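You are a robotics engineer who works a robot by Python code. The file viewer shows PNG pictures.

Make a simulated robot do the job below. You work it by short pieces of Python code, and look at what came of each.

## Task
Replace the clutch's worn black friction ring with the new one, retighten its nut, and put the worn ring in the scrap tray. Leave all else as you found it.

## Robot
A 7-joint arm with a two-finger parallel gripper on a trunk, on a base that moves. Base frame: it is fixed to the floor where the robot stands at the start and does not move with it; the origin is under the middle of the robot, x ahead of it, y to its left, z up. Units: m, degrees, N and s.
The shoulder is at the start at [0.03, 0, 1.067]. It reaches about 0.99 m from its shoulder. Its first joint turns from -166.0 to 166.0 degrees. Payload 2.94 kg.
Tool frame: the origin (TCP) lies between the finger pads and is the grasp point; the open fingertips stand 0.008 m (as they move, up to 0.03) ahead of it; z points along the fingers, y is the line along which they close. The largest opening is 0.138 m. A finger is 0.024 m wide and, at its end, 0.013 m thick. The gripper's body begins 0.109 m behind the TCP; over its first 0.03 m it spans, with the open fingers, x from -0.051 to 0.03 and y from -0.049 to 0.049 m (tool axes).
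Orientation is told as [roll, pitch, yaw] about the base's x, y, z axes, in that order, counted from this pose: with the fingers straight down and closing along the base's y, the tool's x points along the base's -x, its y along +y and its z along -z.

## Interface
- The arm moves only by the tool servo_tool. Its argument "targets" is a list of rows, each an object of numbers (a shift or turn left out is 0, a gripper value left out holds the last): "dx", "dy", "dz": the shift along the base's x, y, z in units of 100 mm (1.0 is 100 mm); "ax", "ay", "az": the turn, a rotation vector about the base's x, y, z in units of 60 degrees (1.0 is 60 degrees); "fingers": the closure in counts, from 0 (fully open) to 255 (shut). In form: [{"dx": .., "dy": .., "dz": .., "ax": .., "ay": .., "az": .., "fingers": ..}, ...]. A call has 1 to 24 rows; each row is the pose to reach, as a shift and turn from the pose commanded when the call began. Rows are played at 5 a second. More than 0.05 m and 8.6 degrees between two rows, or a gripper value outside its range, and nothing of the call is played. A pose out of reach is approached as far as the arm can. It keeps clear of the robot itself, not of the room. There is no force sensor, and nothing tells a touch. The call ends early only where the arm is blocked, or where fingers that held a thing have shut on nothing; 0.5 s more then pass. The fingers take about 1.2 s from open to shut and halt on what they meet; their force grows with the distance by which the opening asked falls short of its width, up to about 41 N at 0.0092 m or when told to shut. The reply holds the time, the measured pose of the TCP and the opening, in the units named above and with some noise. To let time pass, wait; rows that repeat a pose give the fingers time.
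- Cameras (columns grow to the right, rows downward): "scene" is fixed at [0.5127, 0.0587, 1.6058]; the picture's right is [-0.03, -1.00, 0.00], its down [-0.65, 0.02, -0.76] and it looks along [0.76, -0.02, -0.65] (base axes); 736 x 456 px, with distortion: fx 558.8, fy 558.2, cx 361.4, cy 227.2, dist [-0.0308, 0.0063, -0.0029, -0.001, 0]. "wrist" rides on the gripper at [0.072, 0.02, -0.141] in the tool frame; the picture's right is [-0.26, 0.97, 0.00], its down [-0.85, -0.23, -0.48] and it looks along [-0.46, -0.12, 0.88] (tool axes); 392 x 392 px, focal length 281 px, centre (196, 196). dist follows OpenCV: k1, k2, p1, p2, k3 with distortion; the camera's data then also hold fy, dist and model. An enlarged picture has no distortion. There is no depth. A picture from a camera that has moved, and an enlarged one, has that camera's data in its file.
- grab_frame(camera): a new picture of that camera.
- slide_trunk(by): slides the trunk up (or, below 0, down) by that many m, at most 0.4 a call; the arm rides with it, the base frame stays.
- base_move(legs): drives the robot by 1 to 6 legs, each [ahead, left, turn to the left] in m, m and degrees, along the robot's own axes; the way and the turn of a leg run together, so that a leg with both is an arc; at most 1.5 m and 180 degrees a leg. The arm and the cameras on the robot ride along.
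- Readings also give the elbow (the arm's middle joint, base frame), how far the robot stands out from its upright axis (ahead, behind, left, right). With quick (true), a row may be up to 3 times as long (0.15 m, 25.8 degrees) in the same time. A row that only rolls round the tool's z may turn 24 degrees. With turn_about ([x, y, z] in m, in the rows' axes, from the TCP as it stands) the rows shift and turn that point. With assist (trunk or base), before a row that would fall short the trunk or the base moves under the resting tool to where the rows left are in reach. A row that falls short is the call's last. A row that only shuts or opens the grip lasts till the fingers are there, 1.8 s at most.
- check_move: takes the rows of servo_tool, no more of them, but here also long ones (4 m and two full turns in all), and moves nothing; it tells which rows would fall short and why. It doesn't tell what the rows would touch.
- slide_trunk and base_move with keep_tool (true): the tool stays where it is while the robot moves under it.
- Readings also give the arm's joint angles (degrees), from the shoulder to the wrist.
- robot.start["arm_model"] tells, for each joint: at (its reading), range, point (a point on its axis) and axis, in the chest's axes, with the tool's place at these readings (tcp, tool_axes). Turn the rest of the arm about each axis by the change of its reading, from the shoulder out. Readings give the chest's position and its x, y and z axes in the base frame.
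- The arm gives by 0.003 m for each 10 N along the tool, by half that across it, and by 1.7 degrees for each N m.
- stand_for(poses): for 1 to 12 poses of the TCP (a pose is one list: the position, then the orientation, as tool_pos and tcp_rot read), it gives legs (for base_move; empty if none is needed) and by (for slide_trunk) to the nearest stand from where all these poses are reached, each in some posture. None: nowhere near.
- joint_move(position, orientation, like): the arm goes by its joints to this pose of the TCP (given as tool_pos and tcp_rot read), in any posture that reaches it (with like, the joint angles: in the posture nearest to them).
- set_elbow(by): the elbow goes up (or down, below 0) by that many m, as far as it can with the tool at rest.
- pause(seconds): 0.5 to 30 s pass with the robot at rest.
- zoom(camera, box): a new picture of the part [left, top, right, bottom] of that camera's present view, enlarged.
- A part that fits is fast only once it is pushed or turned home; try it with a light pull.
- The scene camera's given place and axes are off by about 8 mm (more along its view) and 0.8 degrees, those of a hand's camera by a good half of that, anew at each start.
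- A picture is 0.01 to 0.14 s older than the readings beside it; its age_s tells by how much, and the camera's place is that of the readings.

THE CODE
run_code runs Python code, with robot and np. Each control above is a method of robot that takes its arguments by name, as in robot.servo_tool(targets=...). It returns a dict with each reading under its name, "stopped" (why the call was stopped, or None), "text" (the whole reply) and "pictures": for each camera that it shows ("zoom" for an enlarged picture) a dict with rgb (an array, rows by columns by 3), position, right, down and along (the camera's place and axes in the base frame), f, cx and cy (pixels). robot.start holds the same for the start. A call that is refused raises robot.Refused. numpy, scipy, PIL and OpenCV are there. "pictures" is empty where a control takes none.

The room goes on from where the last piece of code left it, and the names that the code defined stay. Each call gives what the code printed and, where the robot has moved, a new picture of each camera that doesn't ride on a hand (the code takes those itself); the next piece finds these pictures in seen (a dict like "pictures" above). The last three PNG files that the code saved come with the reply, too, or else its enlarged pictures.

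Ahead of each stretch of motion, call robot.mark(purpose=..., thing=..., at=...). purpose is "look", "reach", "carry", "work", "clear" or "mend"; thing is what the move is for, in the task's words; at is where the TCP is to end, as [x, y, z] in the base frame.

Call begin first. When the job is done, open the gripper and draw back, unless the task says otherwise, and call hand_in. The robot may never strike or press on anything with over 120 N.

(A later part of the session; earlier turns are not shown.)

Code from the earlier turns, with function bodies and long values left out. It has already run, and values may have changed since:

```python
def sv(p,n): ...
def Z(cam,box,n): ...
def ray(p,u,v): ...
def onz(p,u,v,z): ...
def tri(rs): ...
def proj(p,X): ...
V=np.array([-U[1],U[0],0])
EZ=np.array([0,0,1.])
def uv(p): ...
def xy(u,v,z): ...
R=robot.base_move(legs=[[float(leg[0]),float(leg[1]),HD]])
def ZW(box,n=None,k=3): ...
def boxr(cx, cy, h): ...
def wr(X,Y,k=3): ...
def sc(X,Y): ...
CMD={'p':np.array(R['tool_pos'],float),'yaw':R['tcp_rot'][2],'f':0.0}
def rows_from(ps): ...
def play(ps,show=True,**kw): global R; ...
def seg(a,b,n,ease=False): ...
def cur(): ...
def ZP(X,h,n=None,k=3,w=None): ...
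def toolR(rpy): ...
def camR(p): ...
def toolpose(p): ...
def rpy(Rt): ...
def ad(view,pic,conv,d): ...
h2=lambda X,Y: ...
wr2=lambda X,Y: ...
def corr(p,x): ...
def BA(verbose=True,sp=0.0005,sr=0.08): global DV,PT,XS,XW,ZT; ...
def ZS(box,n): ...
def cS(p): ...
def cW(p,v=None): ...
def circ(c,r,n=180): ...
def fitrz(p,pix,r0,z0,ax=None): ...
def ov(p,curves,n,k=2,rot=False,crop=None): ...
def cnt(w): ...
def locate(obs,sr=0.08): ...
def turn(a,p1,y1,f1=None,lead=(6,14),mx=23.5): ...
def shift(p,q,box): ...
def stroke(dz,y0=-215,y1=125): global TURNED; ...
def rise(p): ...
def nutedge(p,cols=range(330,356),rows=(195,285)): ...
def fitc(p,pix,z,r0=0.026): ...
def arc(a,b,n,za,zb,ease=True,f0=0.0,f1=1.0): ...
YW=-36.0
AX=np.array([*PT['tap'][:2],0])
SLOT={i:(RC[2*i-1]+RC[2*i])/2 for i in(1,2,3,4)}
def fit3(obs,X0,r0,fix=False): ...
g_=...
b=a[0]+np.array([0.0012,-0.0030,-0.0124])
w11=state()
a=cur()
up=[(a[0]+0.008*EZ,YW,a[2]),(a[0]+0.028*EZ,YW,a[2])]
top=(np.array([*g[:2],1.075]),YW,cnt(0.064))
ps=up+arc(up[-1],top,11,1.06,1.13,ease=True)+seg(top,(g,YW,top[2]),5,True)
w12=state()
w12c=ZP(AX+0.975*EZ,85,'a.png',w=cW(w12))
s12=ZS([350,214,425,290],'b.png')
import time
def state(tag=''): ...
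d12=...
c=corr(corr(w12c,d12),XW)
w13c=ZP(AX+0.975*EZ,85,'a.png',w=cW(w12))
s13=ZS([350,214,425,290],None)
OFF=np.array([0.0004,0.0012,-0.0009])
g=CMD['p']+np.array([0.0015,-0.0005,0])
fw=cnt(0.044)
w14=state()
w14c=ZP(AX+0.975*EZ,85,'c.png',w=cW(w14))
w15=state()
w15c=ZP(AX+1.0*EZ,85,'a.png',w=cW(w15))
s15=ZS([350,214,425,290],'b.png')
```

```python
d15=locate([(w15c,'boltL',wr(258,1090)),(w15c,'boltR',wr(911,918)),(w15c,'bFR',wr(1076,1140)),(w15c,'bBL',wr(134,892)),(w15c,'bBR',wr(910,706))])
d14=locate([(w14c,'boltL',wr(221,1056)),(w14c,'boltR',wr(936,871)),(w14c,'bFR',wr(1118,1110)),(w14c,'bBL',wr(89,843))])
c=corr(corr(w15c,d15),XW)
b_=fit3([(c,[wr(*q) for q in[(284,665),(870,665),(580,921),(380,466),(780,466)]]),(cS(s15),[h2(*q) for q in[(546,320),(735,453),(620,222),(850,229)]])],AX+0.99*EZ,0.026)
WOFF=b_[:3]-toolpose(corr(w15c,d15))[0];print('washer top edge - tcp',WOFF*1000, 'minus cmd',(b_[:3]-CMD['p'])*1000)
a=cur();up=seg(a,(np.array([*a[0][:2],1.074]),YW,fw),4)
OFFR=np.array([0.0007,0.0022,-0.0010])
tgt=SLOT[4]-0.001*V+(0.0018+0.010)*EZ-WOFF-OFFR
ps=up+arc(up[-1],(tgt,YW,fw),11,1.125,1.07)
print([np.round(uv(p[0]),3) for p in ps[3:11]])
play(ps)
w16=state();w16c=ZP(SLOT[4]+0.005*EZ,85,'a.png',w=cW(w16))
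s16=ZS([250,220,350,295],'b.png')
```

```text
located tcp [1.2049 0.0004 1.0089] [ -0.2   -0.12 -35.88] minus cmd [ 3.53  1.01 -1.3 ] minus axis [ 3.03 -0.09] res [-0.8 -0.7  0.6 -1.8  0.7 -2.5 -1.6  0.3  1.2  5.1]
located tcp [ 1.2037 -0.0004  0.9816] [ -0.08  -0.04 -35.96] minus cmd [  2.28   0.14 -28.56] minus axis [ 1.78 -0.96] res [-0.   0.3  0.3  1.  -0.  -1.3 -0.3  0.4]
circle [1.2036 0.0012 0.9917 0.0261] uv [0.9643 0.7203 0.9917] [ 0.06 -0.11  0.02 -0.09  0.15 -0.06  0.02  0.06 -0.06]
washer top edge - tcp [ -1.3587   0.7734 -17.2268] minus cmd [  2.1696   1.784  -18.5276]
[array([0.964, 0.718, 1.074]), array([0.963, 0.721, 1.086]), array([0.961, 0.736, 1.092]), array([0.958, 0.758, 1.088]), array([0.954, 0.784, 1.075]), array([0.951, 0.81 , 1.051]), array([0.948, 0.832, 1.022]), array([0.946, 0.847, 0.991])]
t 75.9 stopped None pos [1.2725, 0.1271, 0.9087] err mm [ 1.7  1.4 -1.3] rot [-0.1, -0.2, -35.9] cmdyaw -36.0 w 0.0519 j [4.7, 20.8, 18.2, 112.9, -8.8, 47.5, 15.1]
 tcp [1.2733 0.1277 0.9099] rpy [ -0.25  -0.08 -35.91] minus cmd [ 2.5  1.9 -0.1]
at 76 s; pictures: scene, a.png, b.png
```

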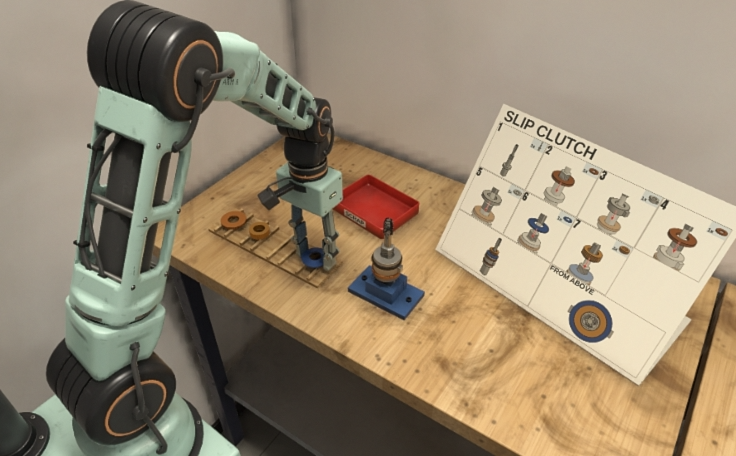

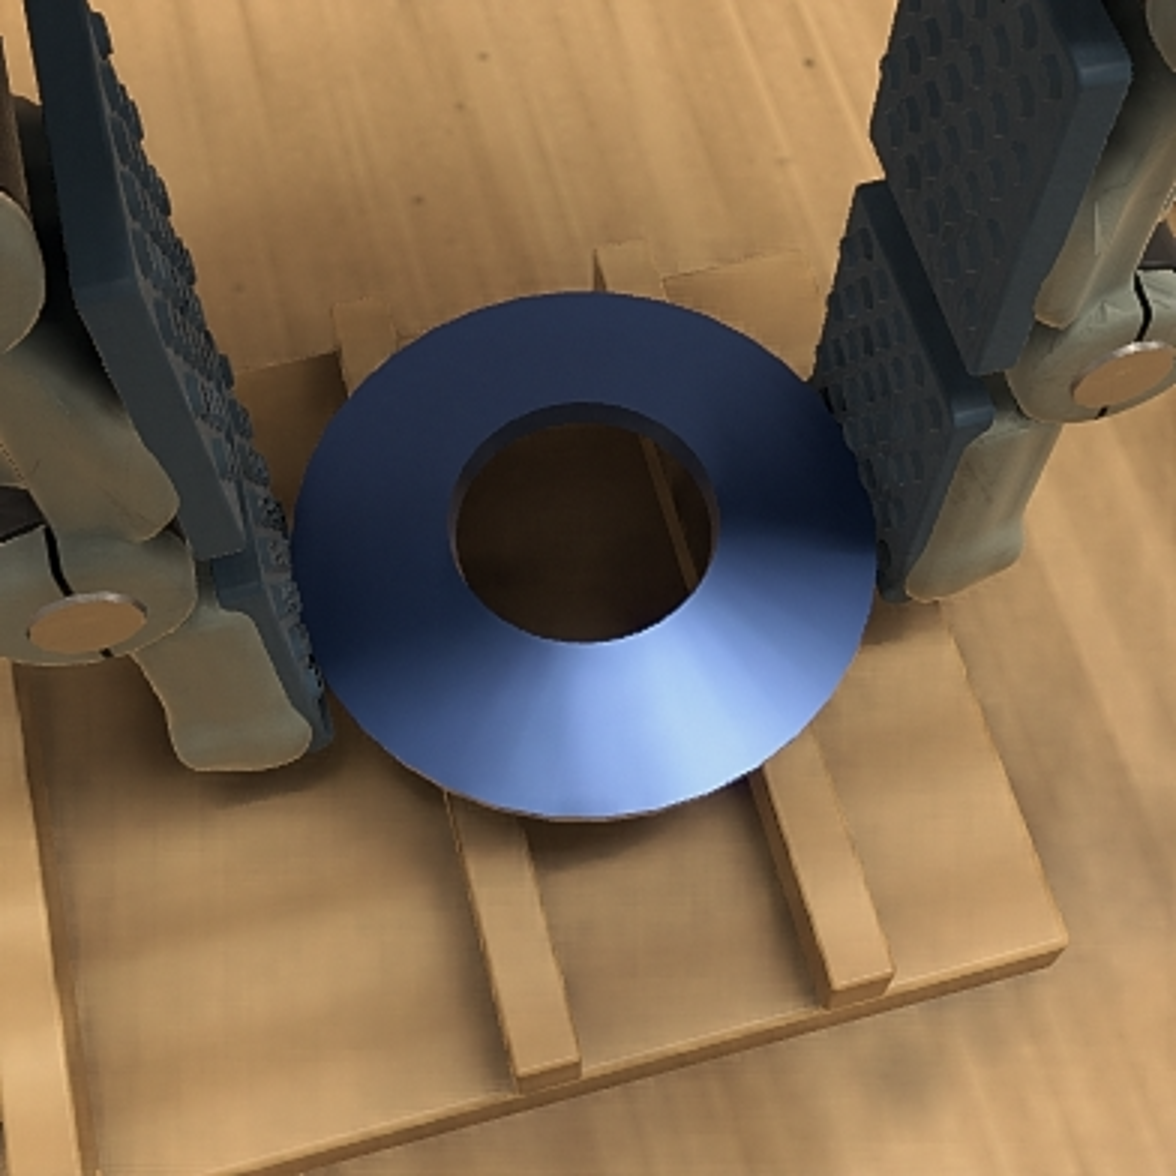

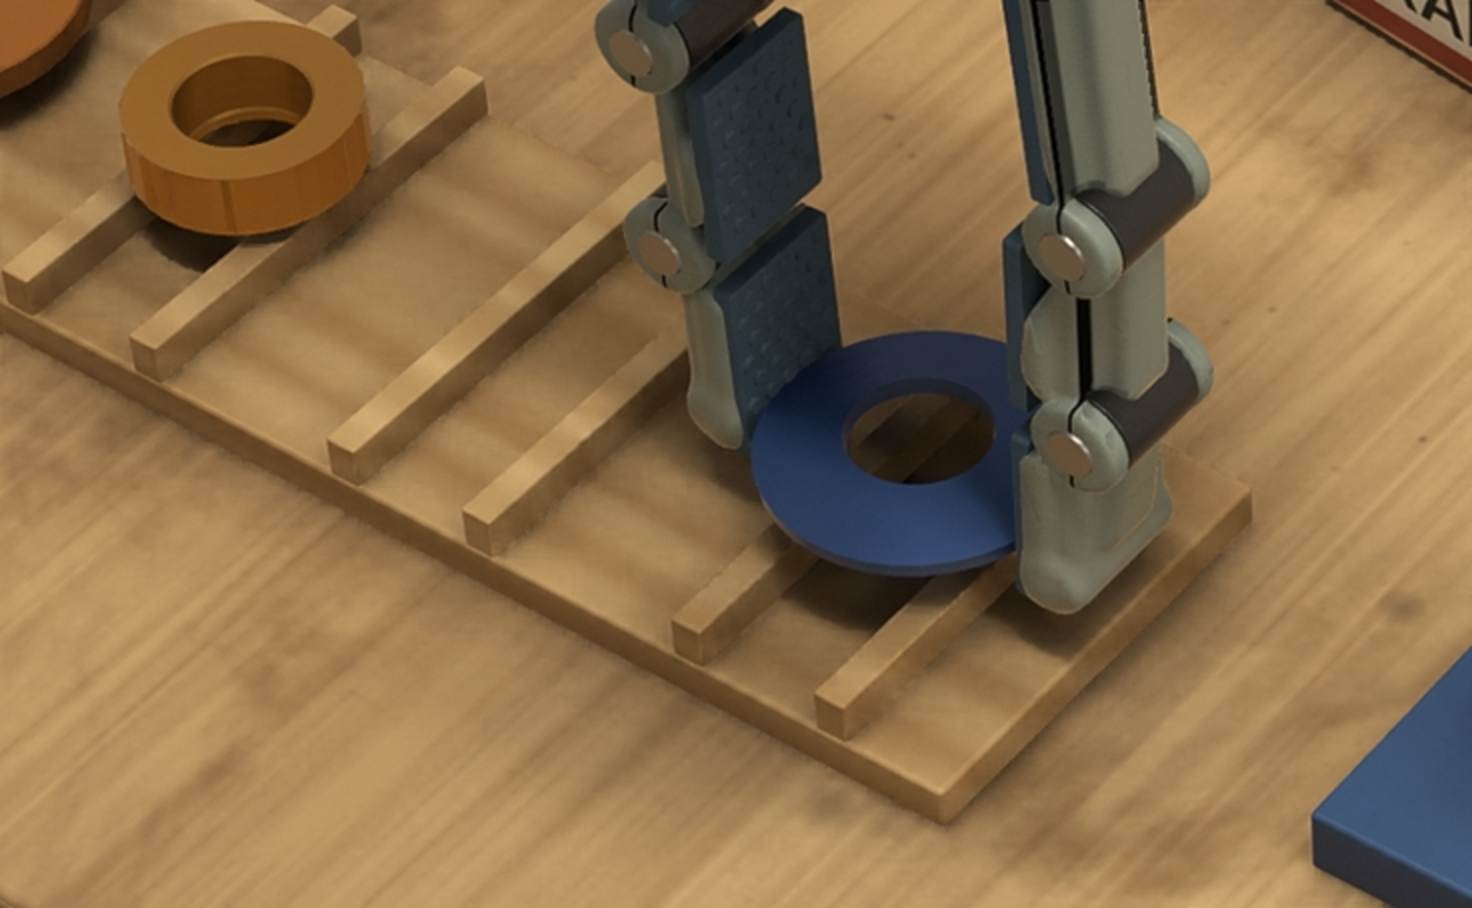

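```python
d16=locate([(w16c,'r7FL',wr(518,1077)),(w16c,'r7FR',wr(580,1061)),(w16c,'r8FL',wr(834,991)),(w16c,'r8FR',wr(894,976)),(w16c,'r8BL',wr(595,248)),(w16c,'rFR',wr(1068,941))])
b_=fit3([(corr(corr(w16c,d16),XW),[wr(*q) for q in[(291,560),(877,560),(585,818),(585,291)]]),(cS(s16),[h2(*q) for q in[(751,458),(915,568),(930,331)]])],SLOT[4]+0.012*EZ,0.026)
dl=SLOT[4]-0.001*V+0.0018*EZ-b_[:3];print(dl*1000);assert np.linalg.norm(dl[:2])<0.005 and -0.014<dl[2]<-0.006
a=cur();b=a[0]+dl*[0.6,0.6,1]+0.0003*EZ;WPUT=b.copy()
play([(b+0.005*EZ,YW,fw),(b+0.0012*EZ,YW,fw),(b,YW,fw)])
robot.mark(purpose='clear',thing='blue spring washer',at=[float(x) for x in b+0.03*EZ])
play([(b,YW,cnt(0.062))])
w17=state();w17c=ZP(SLOT[4]+0.005*EZ,85,'c.png',k=2,w=cW(w17))
OFF=np.array([0.0015,0.0007,-0.0015])
g=AX+0.9855*EZ-OFF
robot.mark(purpose='reach',thing='pressure plate',at=[float(AX[0]),float(AX[1]),0.982])
a=cur();up=[(a[0]+0.008*EZ,YW,a[2]),(a[0]+0.028*EZ,YW,a[2])]
top=(np.array([*g[:2],1.075]),YW,cnt(0.062))
ps=up+arc(up[-1],top,9,1.09,1.135,ease=True)+seg(top,(g,YW,top[2]),5,True)
print([np.round(uv(p[0]),3) for p in ps[4:12]])
play(ps)
w18=state();w18c=ZP(AX+0.965*EZ,85,'a.png',w=cW(w18))
s18=ZS([350,214,425,290],'b.png')
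```

```text
located tcp [1.2734 0.1276 0.9098] [ -0.25  -0.08 -35.99] minus cmd [ 2.61  1.88 -0.27] minus axis [ 71.51 127.09] res [ 0.4 -0.3 -0.5 -0.1  0.5  1.8  1.6 -0.  -1.   0.2 -0.9 -1.4]
circle [1.2722 0.1283 0.892  0.0262] uv [0.9433 0.8632 0.892 ] [-0.11 -0.08 -0.03  0.12  0.15  0.01 -0.06]
[ -2.0621   0.3896 -10.1892]
t 76.7 stopped None pos [1.2706, 0.1254, 0.8994] err mm [ 1.  -0.6 -0.7] rot [-0.1, -0.2, -35.9] cmdyaw -36.0 w 0.0519 j [4.6, 21.6, 17.9, 113.6, -9.2, 46.0, 15.2]
t 77.2 stopped None pos [1.2706, 0.1254, 0.8994] err mm [ 1.  -0.6 -0.7] rot [-0.1, -0.2, -35.9] cmdyaw -36.0 w 0.062 j [4.6, 21.7, 17.9, 113.6, -9.2, 46.0, 15.2]
 tcp [1.2709 0.1279 0.899 ] rpy [ -0.11   0.05 -35.92] minus cmd [ 1.4  2.  -1.2]
[array([0.944, 0.849, 0.998]), array([0.946, 0.833, 1.036]), array([0.95 , 0.806, 1.071]), array([0.955, 0.772, 1.094]), array([0.959, 0.741, 1.1  ]), array([0.962, 0.722, 1.09 ]), array([0.963, 0.717, 1.075]), array([0.963, 0.717, 1.065])]
t 80.9 stopped None pos [1.1998, 0.0004, 0.9842] err mm [-0.6  0.6 -2.8] rot [-0.1, -0.1, -35.9] cmdyaw -36.0 w 0.062 j [17.2, 17.1, 11.2, 103.2, -3.9, 60.0, -7.8]
 tcp [1.202  0.0013 0.9851] rpy [ -0.1    0.08 -35.84] minus cmd [ 1.6  1.4 -1.9]
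at 81 s; pictures: scene, c.png, a.png, b.png
```

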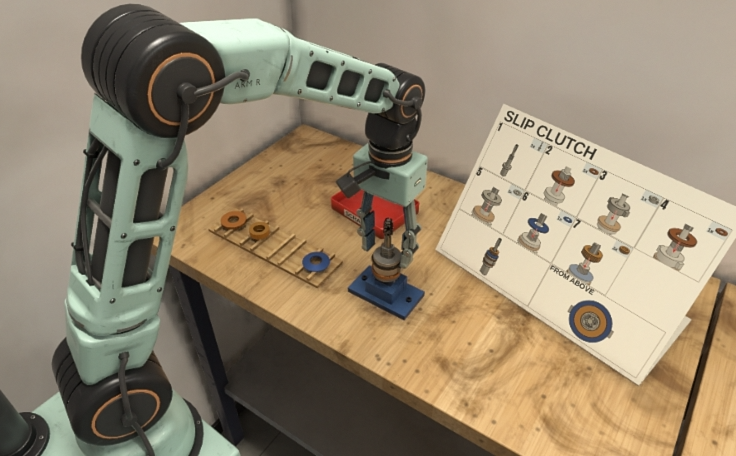

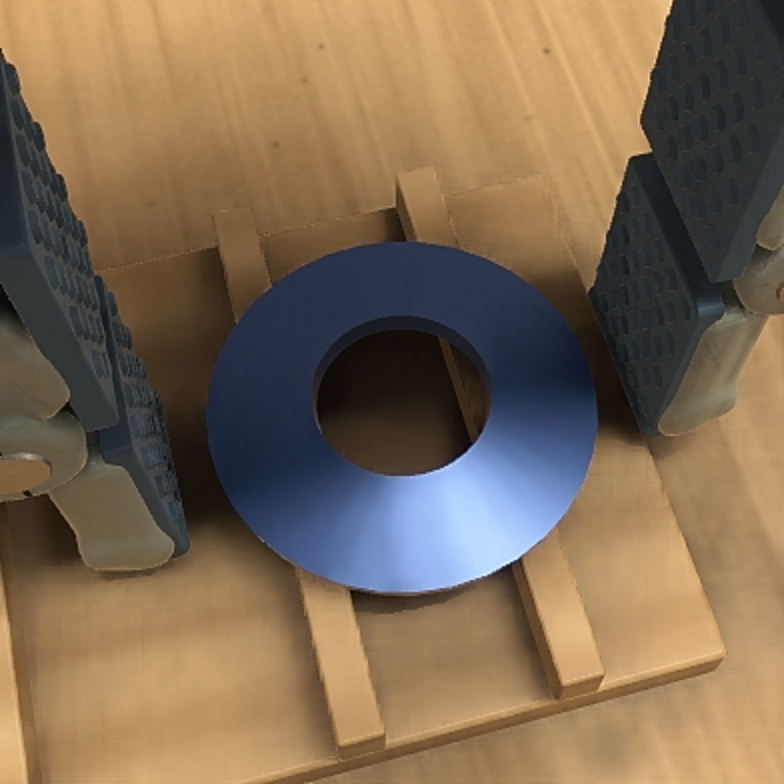

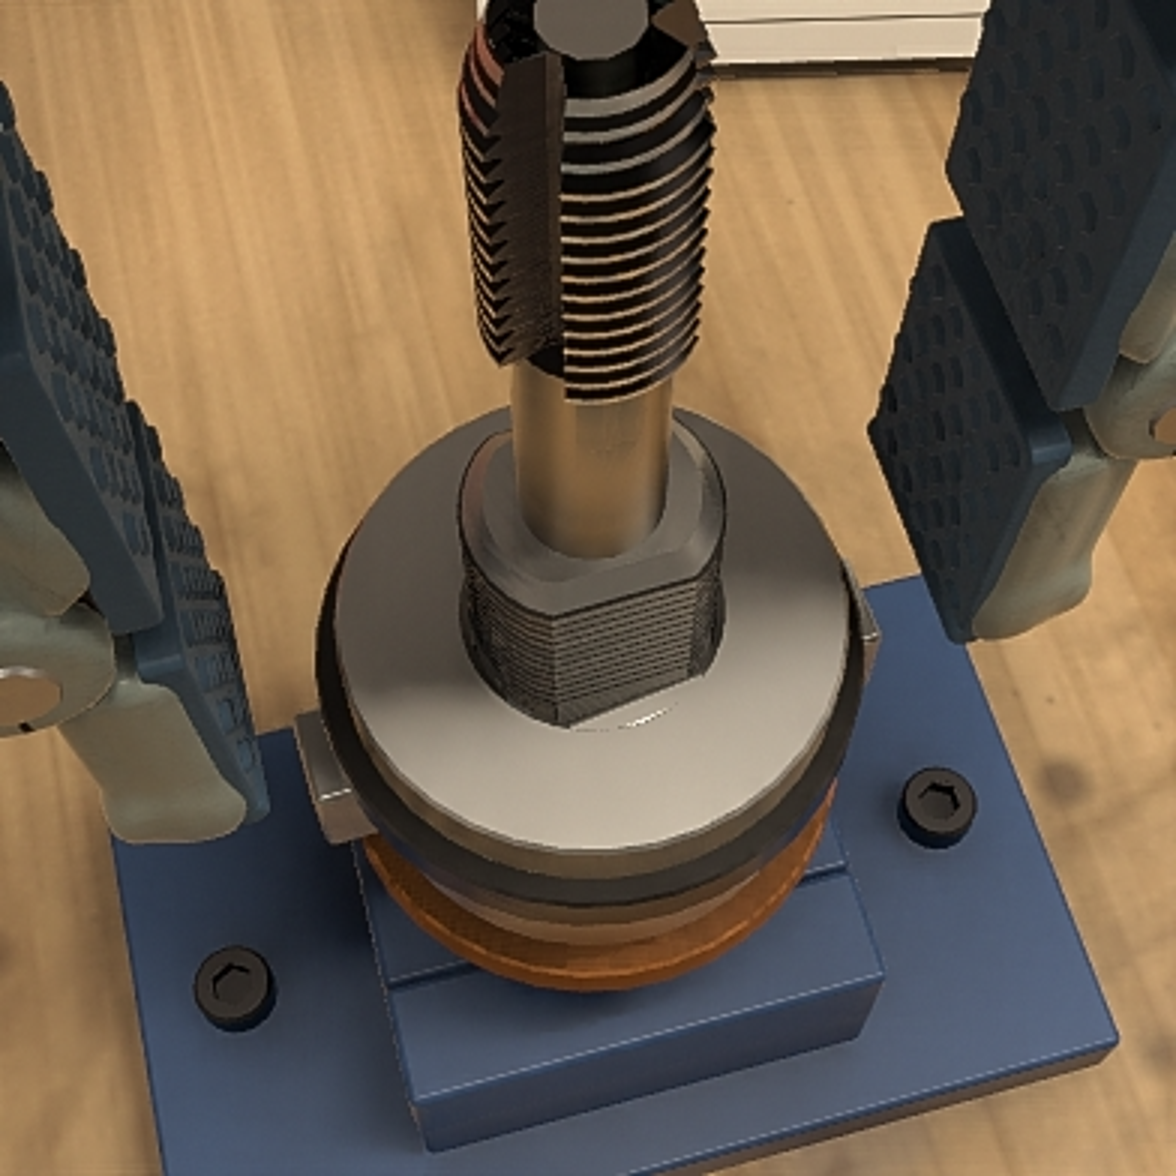

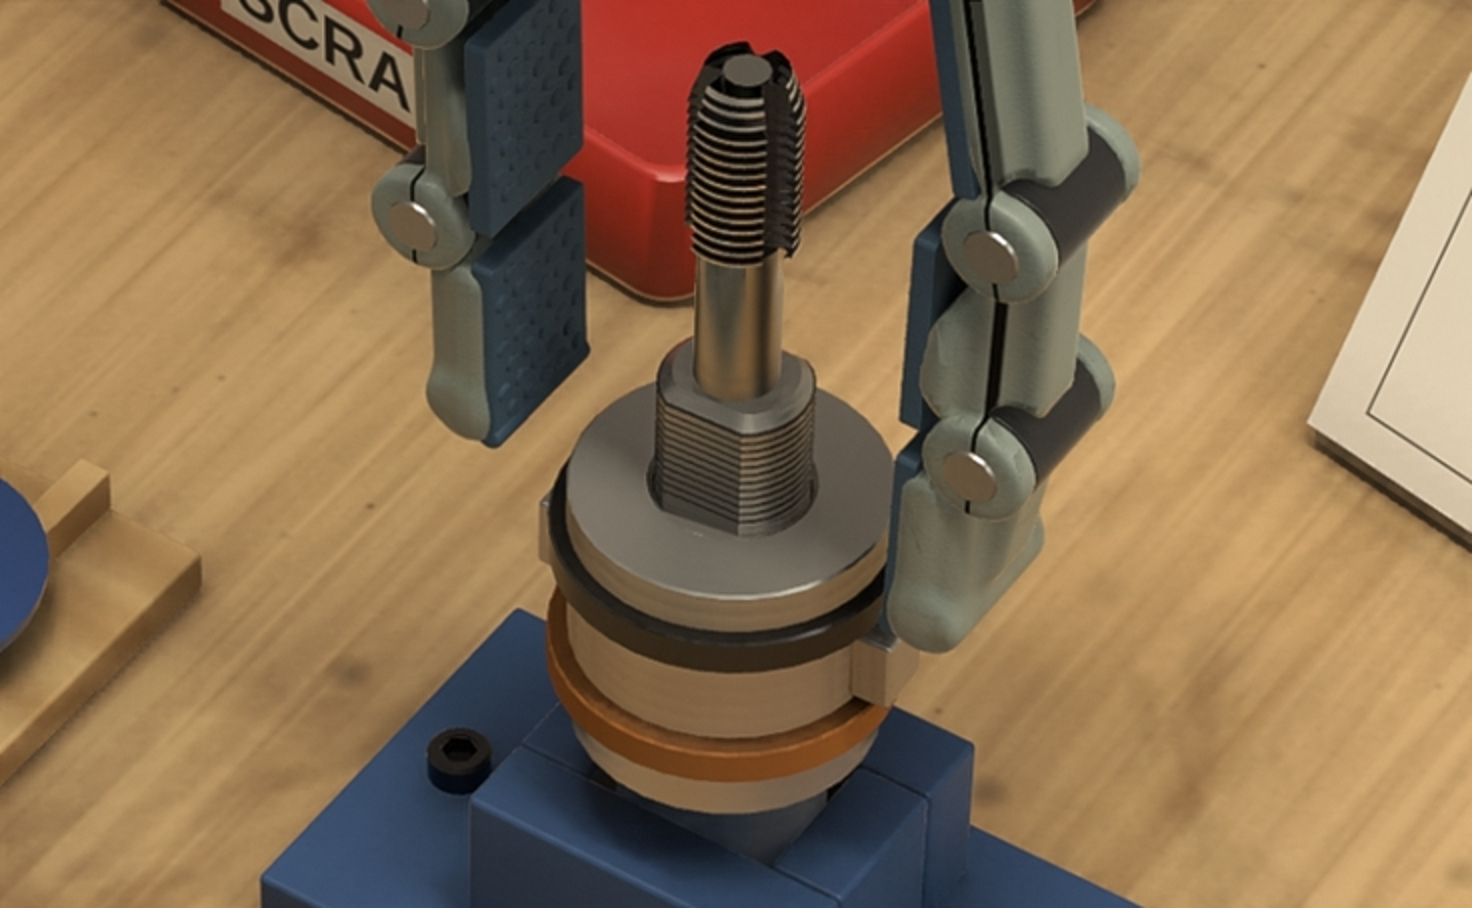

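```python
d18=locate([(w18c,'boltL',wr(233,985)),(w18c,'boltR',wr(939,803)),(w18c,'bFR',wr(1119,1040)),(w18c,'kFR',wr(884,973))])
c=corr(corr(w18c,d18),XW)
p_=fit3([(c,[wr(*q) for q in[(335,630),(851,630),(593,853),(420,455),(770,460)]]),(cS(s18),[h2(*q) for q in[(567,485),(732,600),(620,398),(850,405)]])],AX+0.963*EZ,0.023)
for a_,b_ in [((270,812),(497,446)),((226,580),(591,350)),((955,641),(881,622))]:
    t=tri([ray(c,*wr(*a_)),ray(cS(s18),*h2(*b_))]);print(uv(t[0]-AX),t[1][0])
print(fitrz(cS(s18),[h2(*q) for q in[(732,644),(600,606),(830,624)]],0.026,0.955),fitrz(cS(s18),[h2(*q) for q in[(732,630),(600,586),(850,594)]],0.023,0.955))
```

```text
located tcp [1.203  0.0007 0.9848] [ -0.05   0.01 -35.87] minus cmd [ 2.59  0.84 -2.24] minus axis [1.09 0.14] res [-0.   0.9  0.7  1.1  1.4 -0.3 -2.  -1.6]
circle [1.2019 0.0006 0.9627 0.0234] uv [0.9633 0.7188 0.9627] [ 0.1   0.17 -0.16 -0.12 -0.21  0.02  0.05  0.02  0.14]
[-0.0119  0.0322  0.9616] 0.0002055265986092041
[0.0113 0.0321 0.9626] 7.169719853239219e-05
[-0.0107 -0.0314  0.9616] 5.2348800824619794e-05
(array([ 27.6, 958.3]), array([ 0.2 ,  0.33, -0.53])) (array([ 23.6, 956.9]), array([ 0.03,  0.6 , -0.63]))
at 81 s; pictures: none, as the robot has not moved
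```

```python
g=CMD['p']+np.array([-0.0008,-0.0001,-0.0032]);PL_G=g.copy();fp=cnt(0.037)
play([(g,YW,cnt(0.058)),(g,YW,fp)])
w19=state();w19c=ZP(AX+0.965*EZ,85,'c.png',w=cW(w19));s19=ZS([350,214,425,290],None)
FB=[115,135,275,295]
w19f=ZW(FB)
assert 0.042<R['grip_width']<0.048
robot.mark(purpose='carry',thing='pressure plate',at=[float(x) for x in SLOT[3]+0.027*EZ])
play([(g+z*EZ,YW,fp) for z in(0.002,0.006,0.012,0.020,0.031)])
w20=state();w20c=ZP(AX+0.995*EZ,85,'a.png',w=cW(w20));s20=ZS([350,214,425,290],'b.png');w20f=ZW(FB)
```

```text
t 81.8 stopped None pos [1.2002, 0.0012, 0.9829] err mm [ 0.6  1.5 -0.9] rot [-0.1, -0.2, -35.9] cmdyaw -36.0 w 0.0468 j [17.2, 17.1, 11.2, 103.5, -3.9, 59.6, -7.9]
 tcp [1.2001 0.0022 0.9827] rpy [ -0.11   0.03 -35.85] minus cmd [ 0.5  2.4 -1.1]
t 83.3 stopped None pos [1.2017, 0.0013, 1.0142] err mm [ 2.1  1.6 -0.6] rot [-0.1, -0.2, -35.9] cmdyaw -36.0 w 0.0468 j [17.2, 15.1, 11.2, 100.7, -3.4, 64.4, -8.2]
 tcp [1.2011 0.002  1.0143] rpy [ -0.11   0.06 -35.89] minus cmd [ 1.5  2.3 -0.5]
at 83 s; pictures: scene, c.png, a.png, b.png
```

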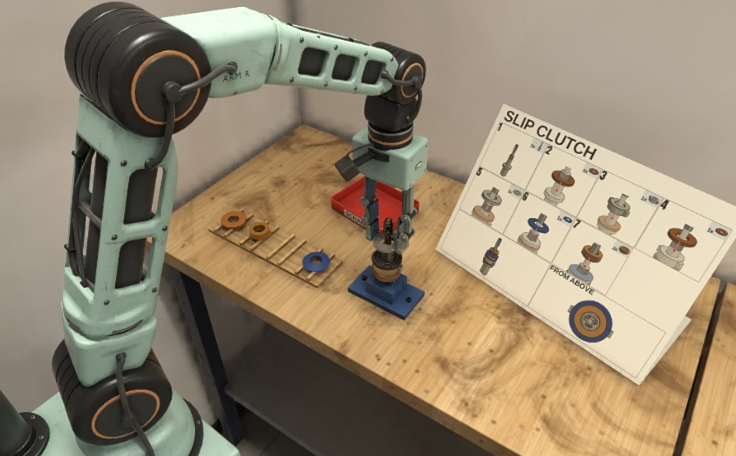

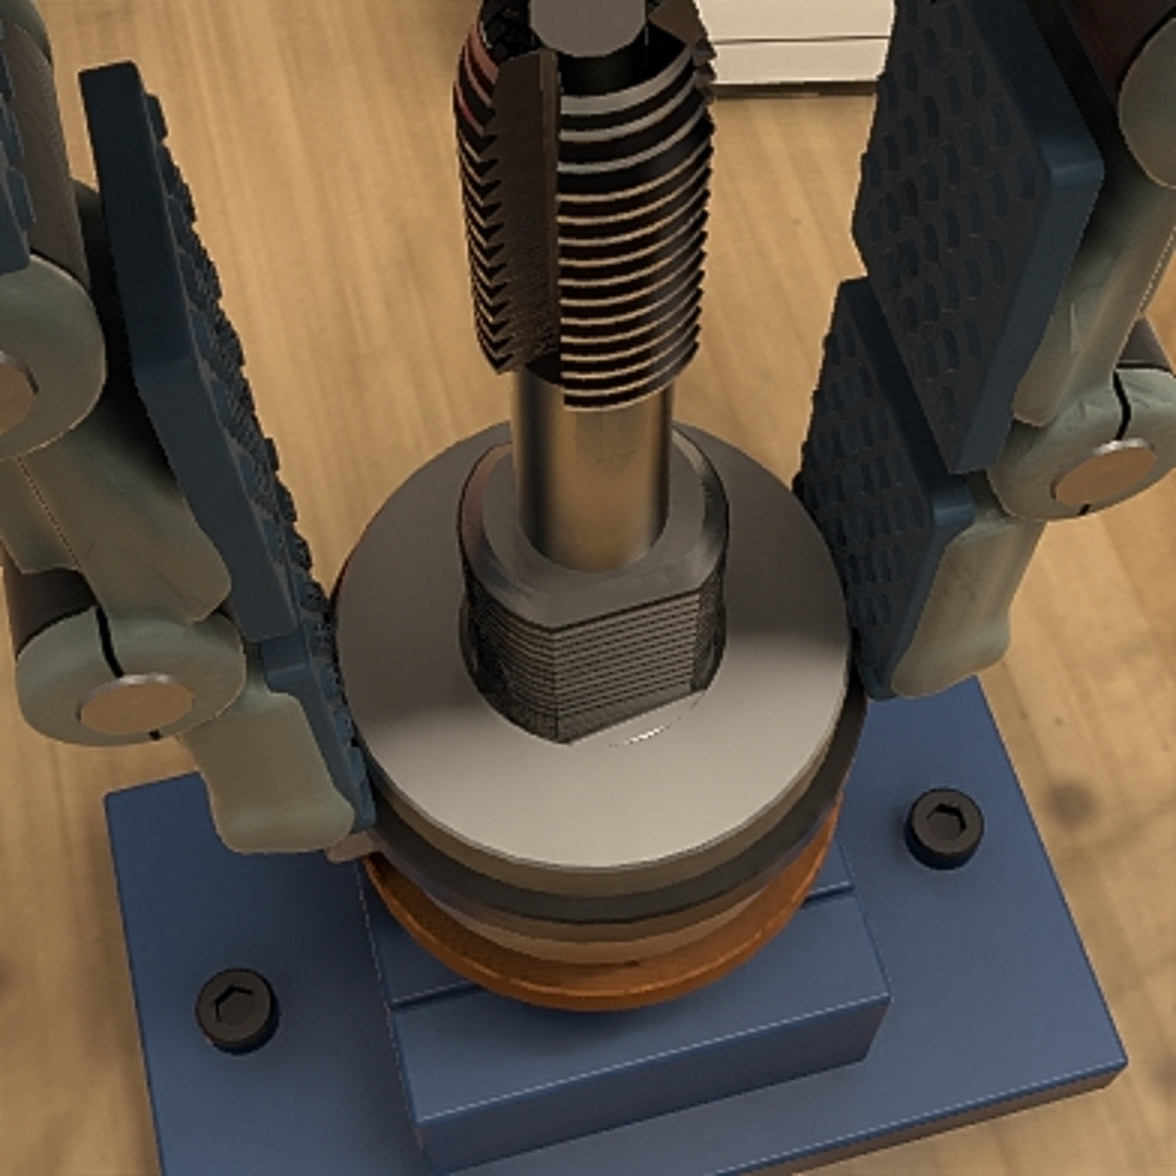

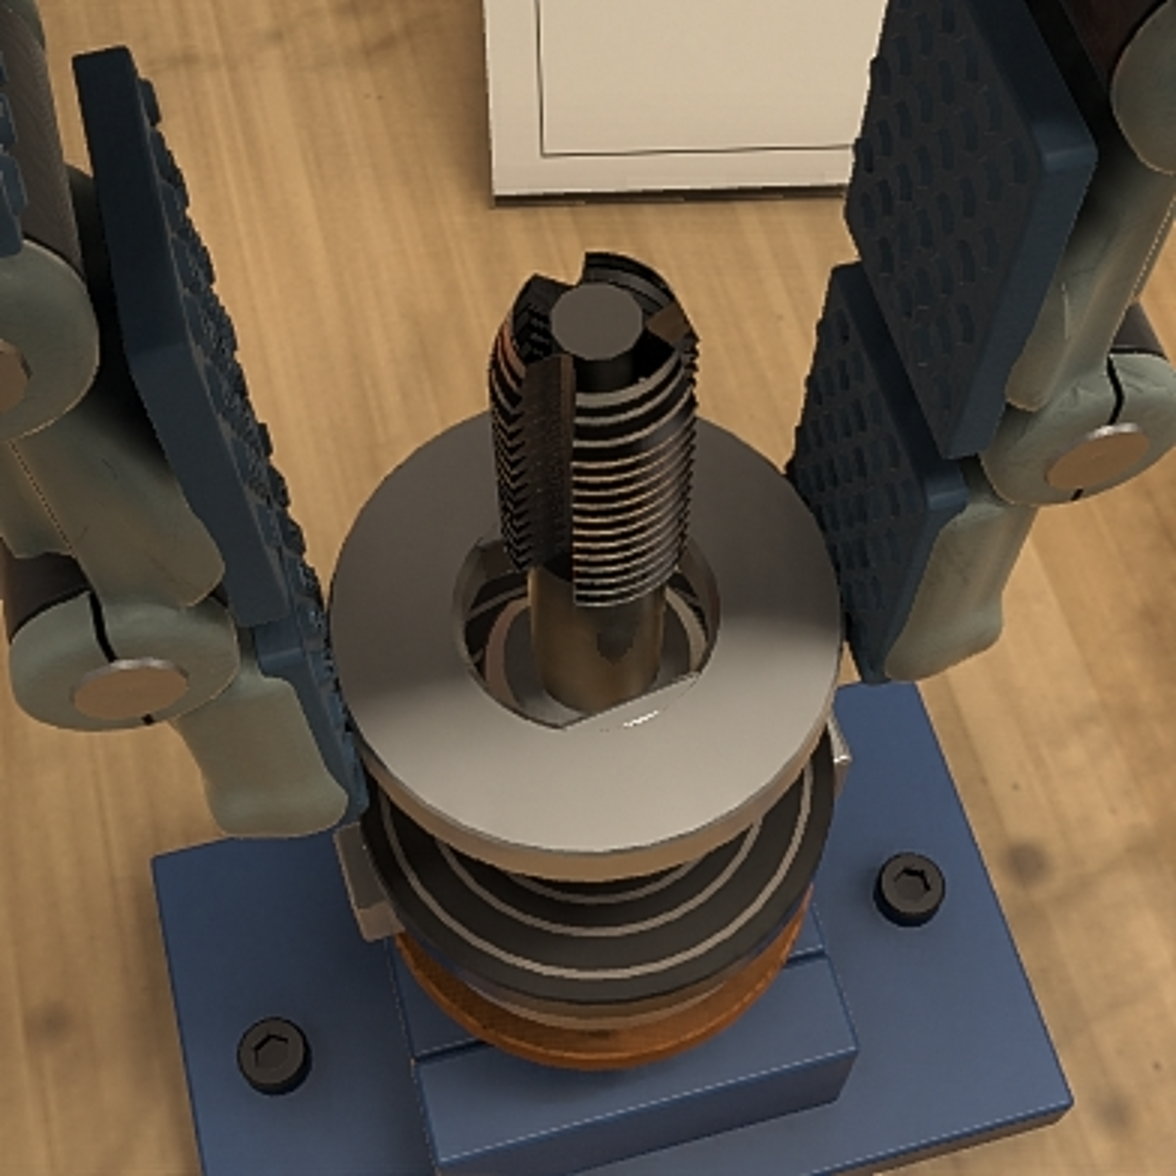

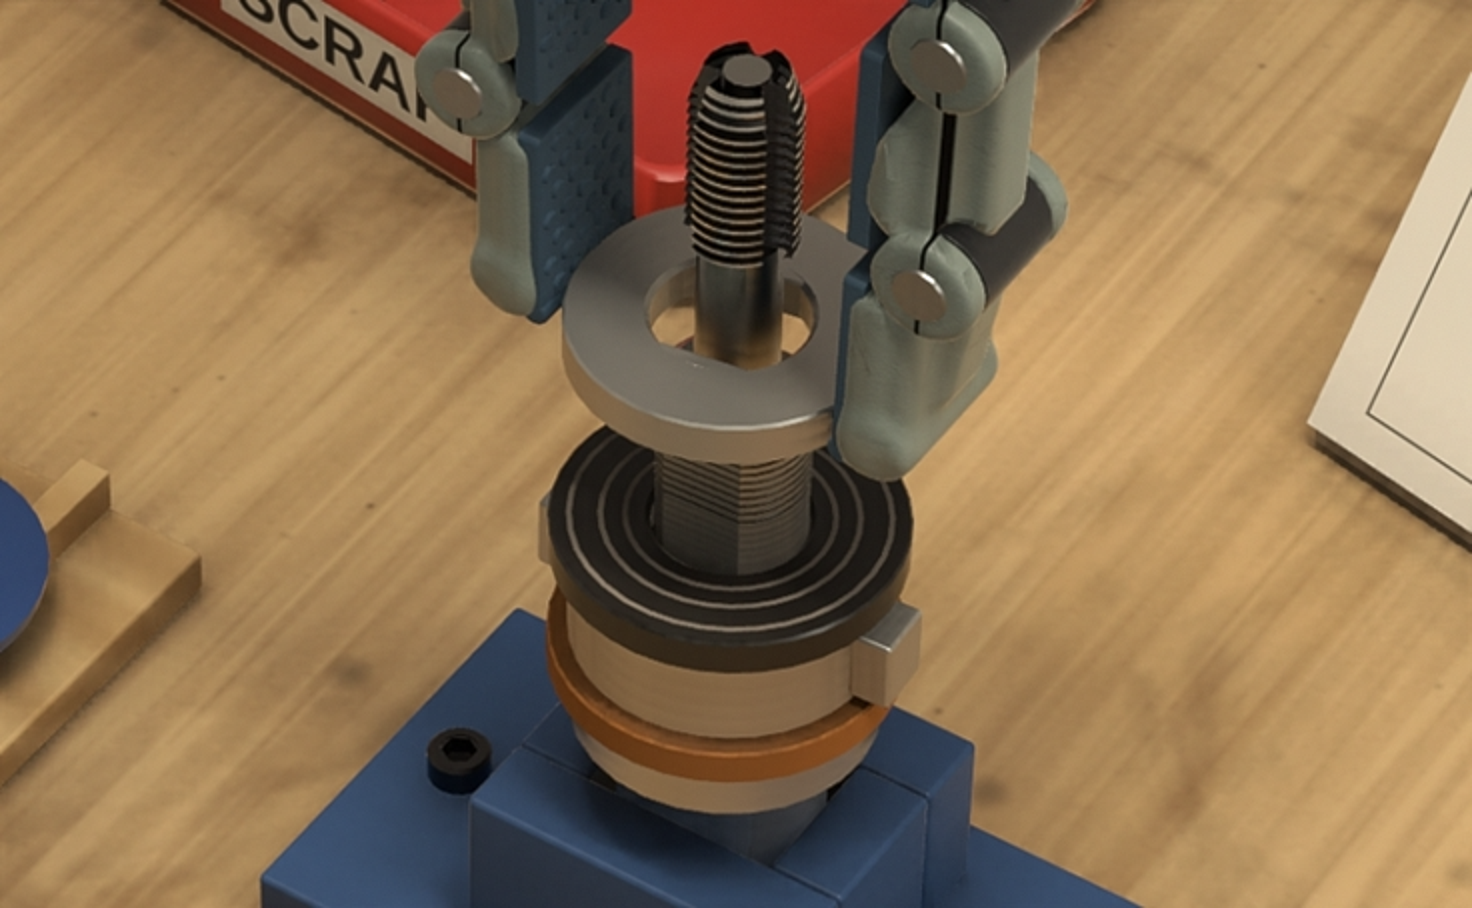

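```python
d20=locate([(w20c,'boltL',wr(272,1051)),(w20c,'boltR',wr(911,884)),(w20c,'bFR',wr(1073,1101)),(w20c,'bBL',wr(152,859)),(w20c,'kFR',wr(858,1046))])
c=corr(corr(w20c,d20),XW)
p_=fit3([(c,[wr(*q) for q in[(329,615),(842,615),(585,853),(420,450),(750,451)]]),(cS(s20),[h2(*q) for q in[(562,316),(730,430),(620,228),(830,226)]])],AX+0.993*EZ,0.023)
t=tri([ray(c,*wr(597,321)),ray(cS(s20),*h2(746,70))]);print('tap',t)
print('plate - axis uv',uv(p_[:3]-AX)*1000, 'tap',uv(t[0]-AX)*1000)
POFF=p_[:3]-toolpose(corr(w20c,d20))[0];print(POFF*1000)
print('bottom',fitrz(cS(s20),[h2(730,462),h2(562,346)],0.023,0.986,ax=p_[:3]))
print('black top',fit3([(c,[wr(*q) for q in[(600,1003),(450,950),(750,945),(361,800)]]),(cS(s20),[h2(*q) for q in[(548,518),(914,520),(732,644),(600,428)]])],AX+0.955*EZ,0.026))
```

```text
located tcp [1.2025 0.0014 1.0142] [ -0.03  -0.04 -35.94] minus cmd [ 2.87  1.72 -0.59] minus axis [0.57 0.92] res [-0.6 -0.6  0.7  0.5  1.5 -0.1  0.3  1.7 -1.8 -1.3]
circle [1.2023 0.0018 0.9946 0.0232] uv [0.9628 0.72   0.9946] [-0.09  0.06 -0.17 -0.09 -0.22  0.07  0.15  0.09  0.21]
tap (array([1.2014, 0.001 , 1.0395]), [np.float64(7.831436886850563e-06), np.float64(7.831436886663773e-06)])
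plate - axis uv [ -0.4939   1.2708 994.6178] tap [  -0.6781    0.0885 1039.5383]
[ -0.2028   0.3915 -19.5919]
bottom (array([ 23.2, 988.5]), array([0., 0.]))
circle [1.2019 0.0006 0.9563 0.0257] uv [0.9633 0.7188 0.9563] [ 0.28 -0.25 -0.29 -0.15  0.34  0.11 -0.01 -0.02]
black top [1.2019 0.0006 0.9563 0.0257]
at 83 s; pictures: none, as the robot has not moved
```

```python
a=cur();q=a[0]+np.array([-0.0008,-0.0008,0])
up=[(np.array([*q[:2],z]),YW,fp) for z in(1.021,1.033,1.047,1.061,1.075)]
OFFR=np.array([0.0018,0.0020,-0.0008])
tgt=SLOT[3]+0.001*V+(0.0065+0.009)*EZ-POFF-OFFR
ps=up+arc(up[-1],(tgt,YW,fp),12,1.125,1.06)
play(ps)
w21=state();w21c=ZP(SLOT[3]+0.005*EZ,100,'a.png',w=cW(w21))
s21=ZS([250,220,350,295],'b.png')
```

```text
t 87.2 stopped None pos [1.3107, 0.1851, 0.9159] err mm [0.2 0.7 0. ] rot [-0.1, -0.2, -35.9] cmdyaw -36.0 w 0.0468 j [-2.3, 22.0, 20.8, 110.0, -10.2, 49.8, 25.2]
 tcp [1.3122 0.1864 0.9165] rpy [ -0.22   0.02 -35.9 ] minus cmd [1.7 2.1 0.6]
at 87 s; pictures: scene, a.png, b.png
```

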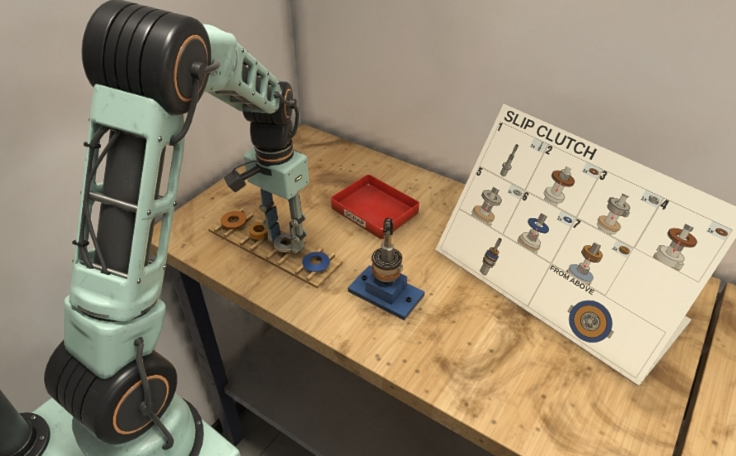

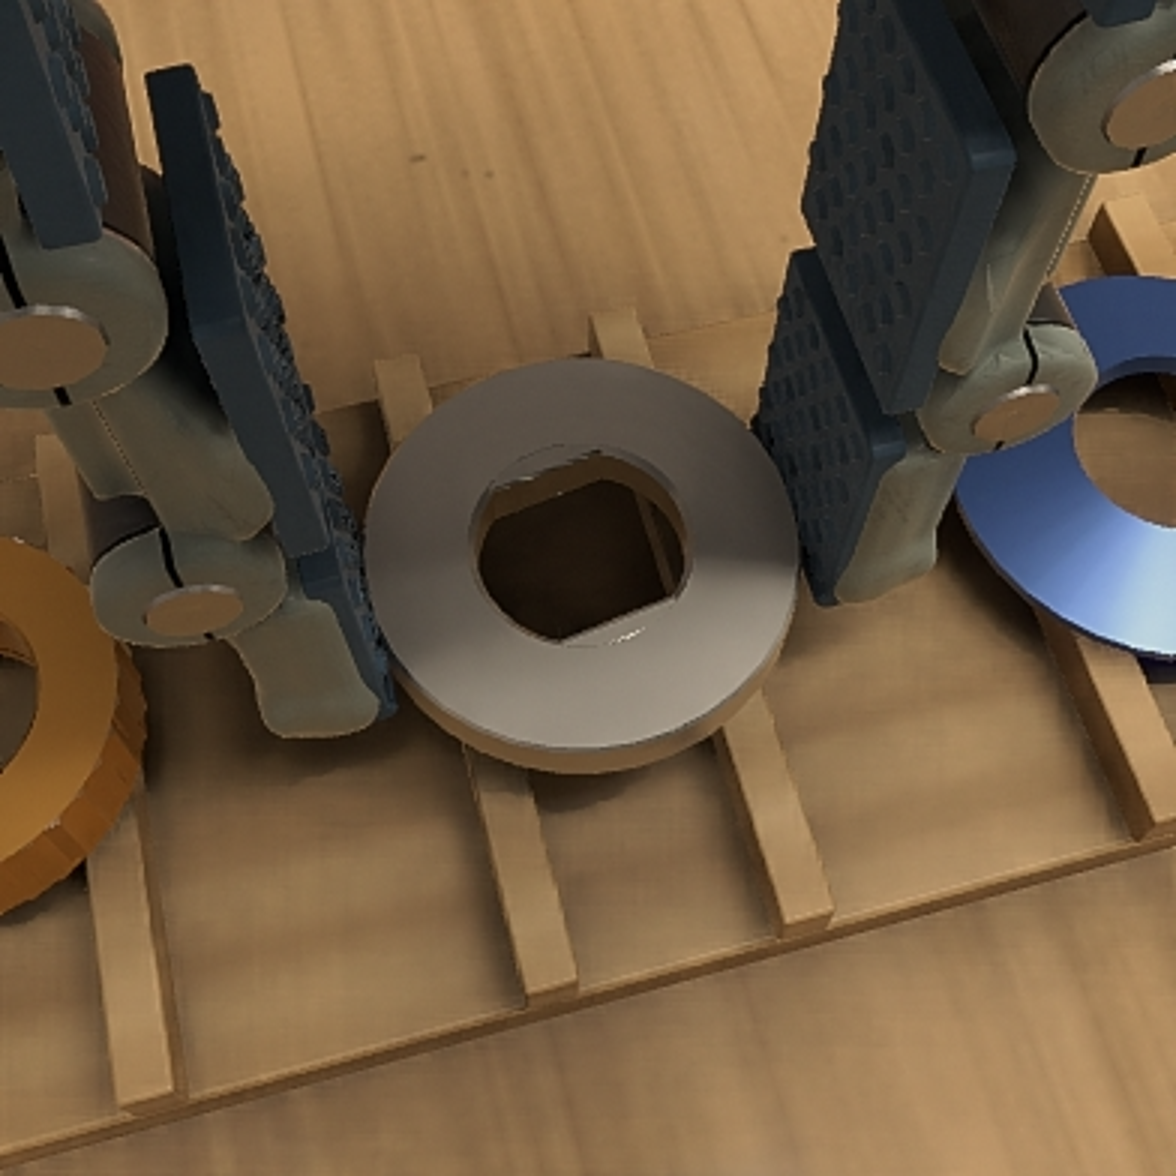

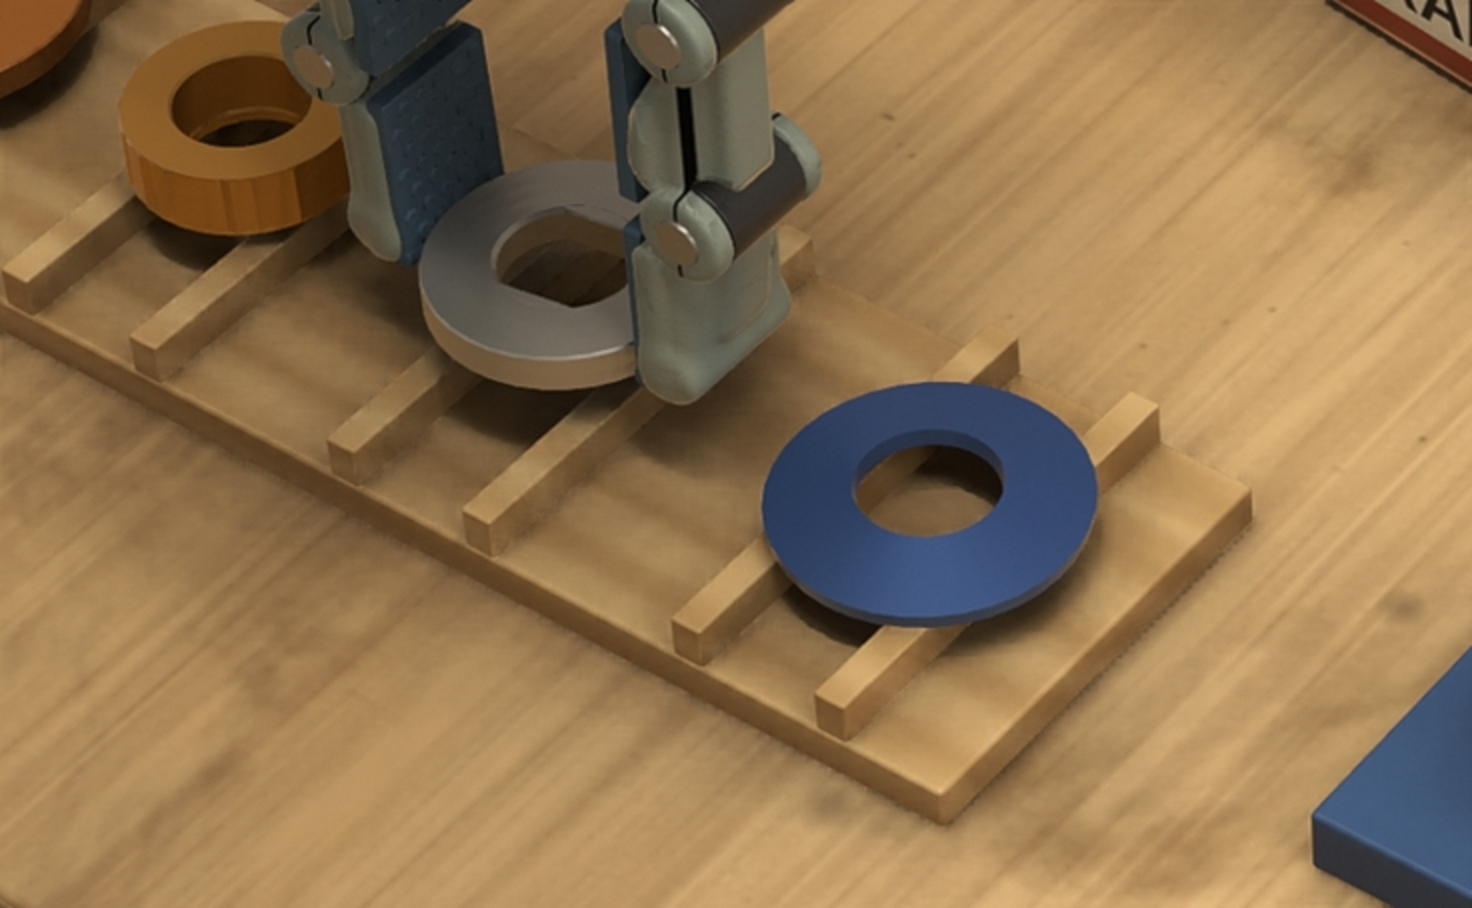

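```python
w21f=ZW(FB)
d21=locate([(w21c,'r5FL',wr(527,996)),(w21c,'r5FR',wr(577,983)),(w21c,'r6FL',wr(785,925)),(w21c,'r6FR',wr(834,912)),(w21c,'r6BL',wr(592,318)),(w21c,'r5BL',wr(375,361)),(w21c,'r4FR',wr(173,1091))])
b_=fit3([(corr(corr(w21c,d21),XW),[wr(*q) for q in[(364,555),(800,550),(582,750),(590,358)]]),(cS(s21),[h2(*q) for q in[(419,268),(555,362),(580,160)]])],SLOT[3]+0.016*EZ,0.023)
dl=SLOT[3]+0.001*V+0.0066*EZ-b_[:3];print(dl*1000);assert np.linalg.norm(dl[:2])<0.005 and -0.014<dl[2]<-0.006
a=cur();b=a[0]+dl*[0.6,0.6,1];PPUT=b.copy()
play([(b+0.005*EZ,YW,fp),(b+0.0012*EZ,YW,fp),(b,YW,fp)])
robot.mark(purpose='clear',thing='pressure plate',at=[float(x) for x in b+0.03*EZ])
play([(b,YW,cnt(0.055))])
w22=state();w22c=ZP(SLOT[3]+0.005*EZ,85,'c.png',k=2,w=cW(w22))
OFF=np.array([0.0021,0.0010,-0.0017])
g=AX+0.977*EZ-OFF
robot.mark(purpose='reach',thing='worn black friction ring',at=[float(AX[0]),float(AX[1]),0.9745])
a=cur();up=[(a[0]+0.008*EZ,YW,a[2]),(a[0]+0.028*EZ,YW,a[2])]
top=(np.array([*g[:2],1.075]),YW,cnt(0.064))
ps=up+arc(up[-1],top,10,1.07,1.135,ease=True)+seg(top,(g,YW,top[2]),5,True)
play(ps)
w23=state();w23c=ZP(AX+0.958*EZ,85,'a.png',w=cW(w23))
s23=ZS([350,214,425,290],'b.png')
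```

```text
Traceback (most recent call last):
  File "code40", line 3, in <module>
    d21=locate([(w21c,'r5FL',wr(527,996)),(w21c,'r5FR',wr(577,983)),(w21c,'r6FL',wr(785,925)),(w21c,'r6FR',wr(834,912)),(w21c,'r6BL',wr(592,318)),(w21c,'r5BL',wr(375,361)),(w21c,'r4FR',wr(173,1091))])
  File "code21", line 10, in locate
    s=least_squares(f,np.zeros(6),x_scale=0.001);a,b=toolpose(corr(p0,s.x))
  File "code21", line 7, in f
    c=corr(corr(p,x),XW); X=PT[X] if isinstance(X,str) else X
                            ~~^^^
KeyError: 'r5BL'
at 87 s; pictures: 147_zoom.png
```

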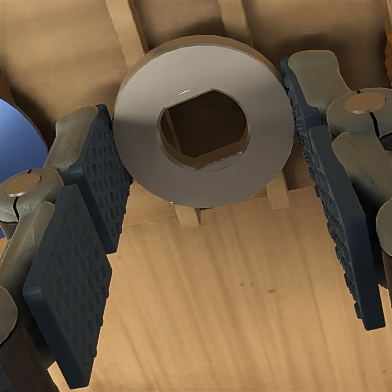

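```python
d21=locate([(w21c,'r5FL',wr(527,996)),(w21c,'r5FR',wr(577,983)),(w21c,'r6FL',wr(785,925)),(w21c,'r6FR',wr(834,912)),(w21c,'r6BL',wr(592,318)),(w21c,'r4FR',wr(173,1091))])
b_=fit3([(corr(corr(w21c,d21),XW),[wr(*q) for q in[(364,555),(800,550),(582,750),(590,358)]]),(cS(s21),[h2(*q) for q in[(419,268),(555,362),(580,160)]])],SLOT[3]+0.016*EZ,0.023)
dl=SLOT[3]+0.001*V+0.0066*EZ-b_[:3];print(dl*1000);assert np.linalg.norm(dl[:2])<0.005 and -0.014<dl[2]<-0.006
a=cur();b=a[0]+dl*[0.6,0.6,1];PPUT=b.copy()
play([(b+0.005*EZ,YW,fp),(b+0.0012*EZ,YW,fp),(b,YW,fp)])
robot.mark(purpose='clear',thing='pressure plate',at=[float(x) for x in b+0.03*EZ])
play([(b,YW,cnt(0.055))])
w22=state();w22c=ZP(SLOT[3]+0.005*EZ,85,'c.png',k=2,w=cW(w22))
OFF=np.array([0.0021,0.0010,-0.0017])
g=AX+0.977*EZ-OFF
robot.mark(purpose='reach',thing='worn black friction ring',at=[float(AX[0]),float(AX[1]),0.9745])
a=cur();up=[(a[0]+0.008*EZ,YW,a[2]),(a[0]+0.028*EZ,YW,a[2])]
top=(np.array([*g[:2],1.075]),YW,cnt(0.064))
ps=up+arc(up[-1],top,10,1.07,1.135,ease=True)+seg(top,(g,YW,top[2]),5,True)
play(ps)
w23=state();w23c=ZP(AX+0.958*EZ,85,'a.png',w=cW(w23))
s23=ZS([350,214,425,290],'b.png')
```

```text
located tcp [1.3127 0.1854 0.9162] [ -0.25  -0.02 -35.84] minus cmd [2.22 1.05 0.31] minus axis [110.84 184.87] res [ 0.9  0.5  0.1  0.6  0.8  0.   0.1  0.1 -0.3  0.7 -1.6 -1.8]
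circle [1.3127 0.1852 0.8956 0.0235] uv [0.9418 0.933  0.8956] [-0.25 -0.17 -0.24  0.09  0.32  0.19  0.05]
[-0.618   1.53   -9.0392]
t 87.9 stopped None pos [1.3102, 0.1854, 0.9062] err mm [ 0.1  0.1 -0.7] rot [-0.1, -0.2, -35.9] cmdyaw -36.0 w 0.0468 j [-2.6, 22.8, 20.6, 110.7, -10.7, 48.3, 25.6]
t 88.5 stopped None pos [1.3109, 0.1862, 0.9054] err mm [ 0.8  0.9 -1.5] rot [-0.1, -0.1, -35.9] cmdyaw -36.0 w 0.0558 j [-2.6, 22.9, 20.6, 110.7, -10.7, 48.2, 25.5]
 tcp [1.3111 0.1873 0.9048] rpy [  0.05   0.   -35.94] minus cmd [ 0.9  2.  -2.1]
t 92.3 stopped None pos [1.1997, 0.0012, 0.9764] err mm [-0.1  1.7 -2.3] rot [0.1, 0.1, -35.6] cmdyaw -36.0 w 0.0645 j [17.0, 17.5, 10.7, 103.8, -3.6, 59.1, -8.3]
 tcp [1.2016 0.0006 0.9759] rpy [  0.1    0.15 -35.84] minus cmd [ 1.8  1.  -2.8]
at 92 s; pictures: scene, c.png, a.png, b.png
```

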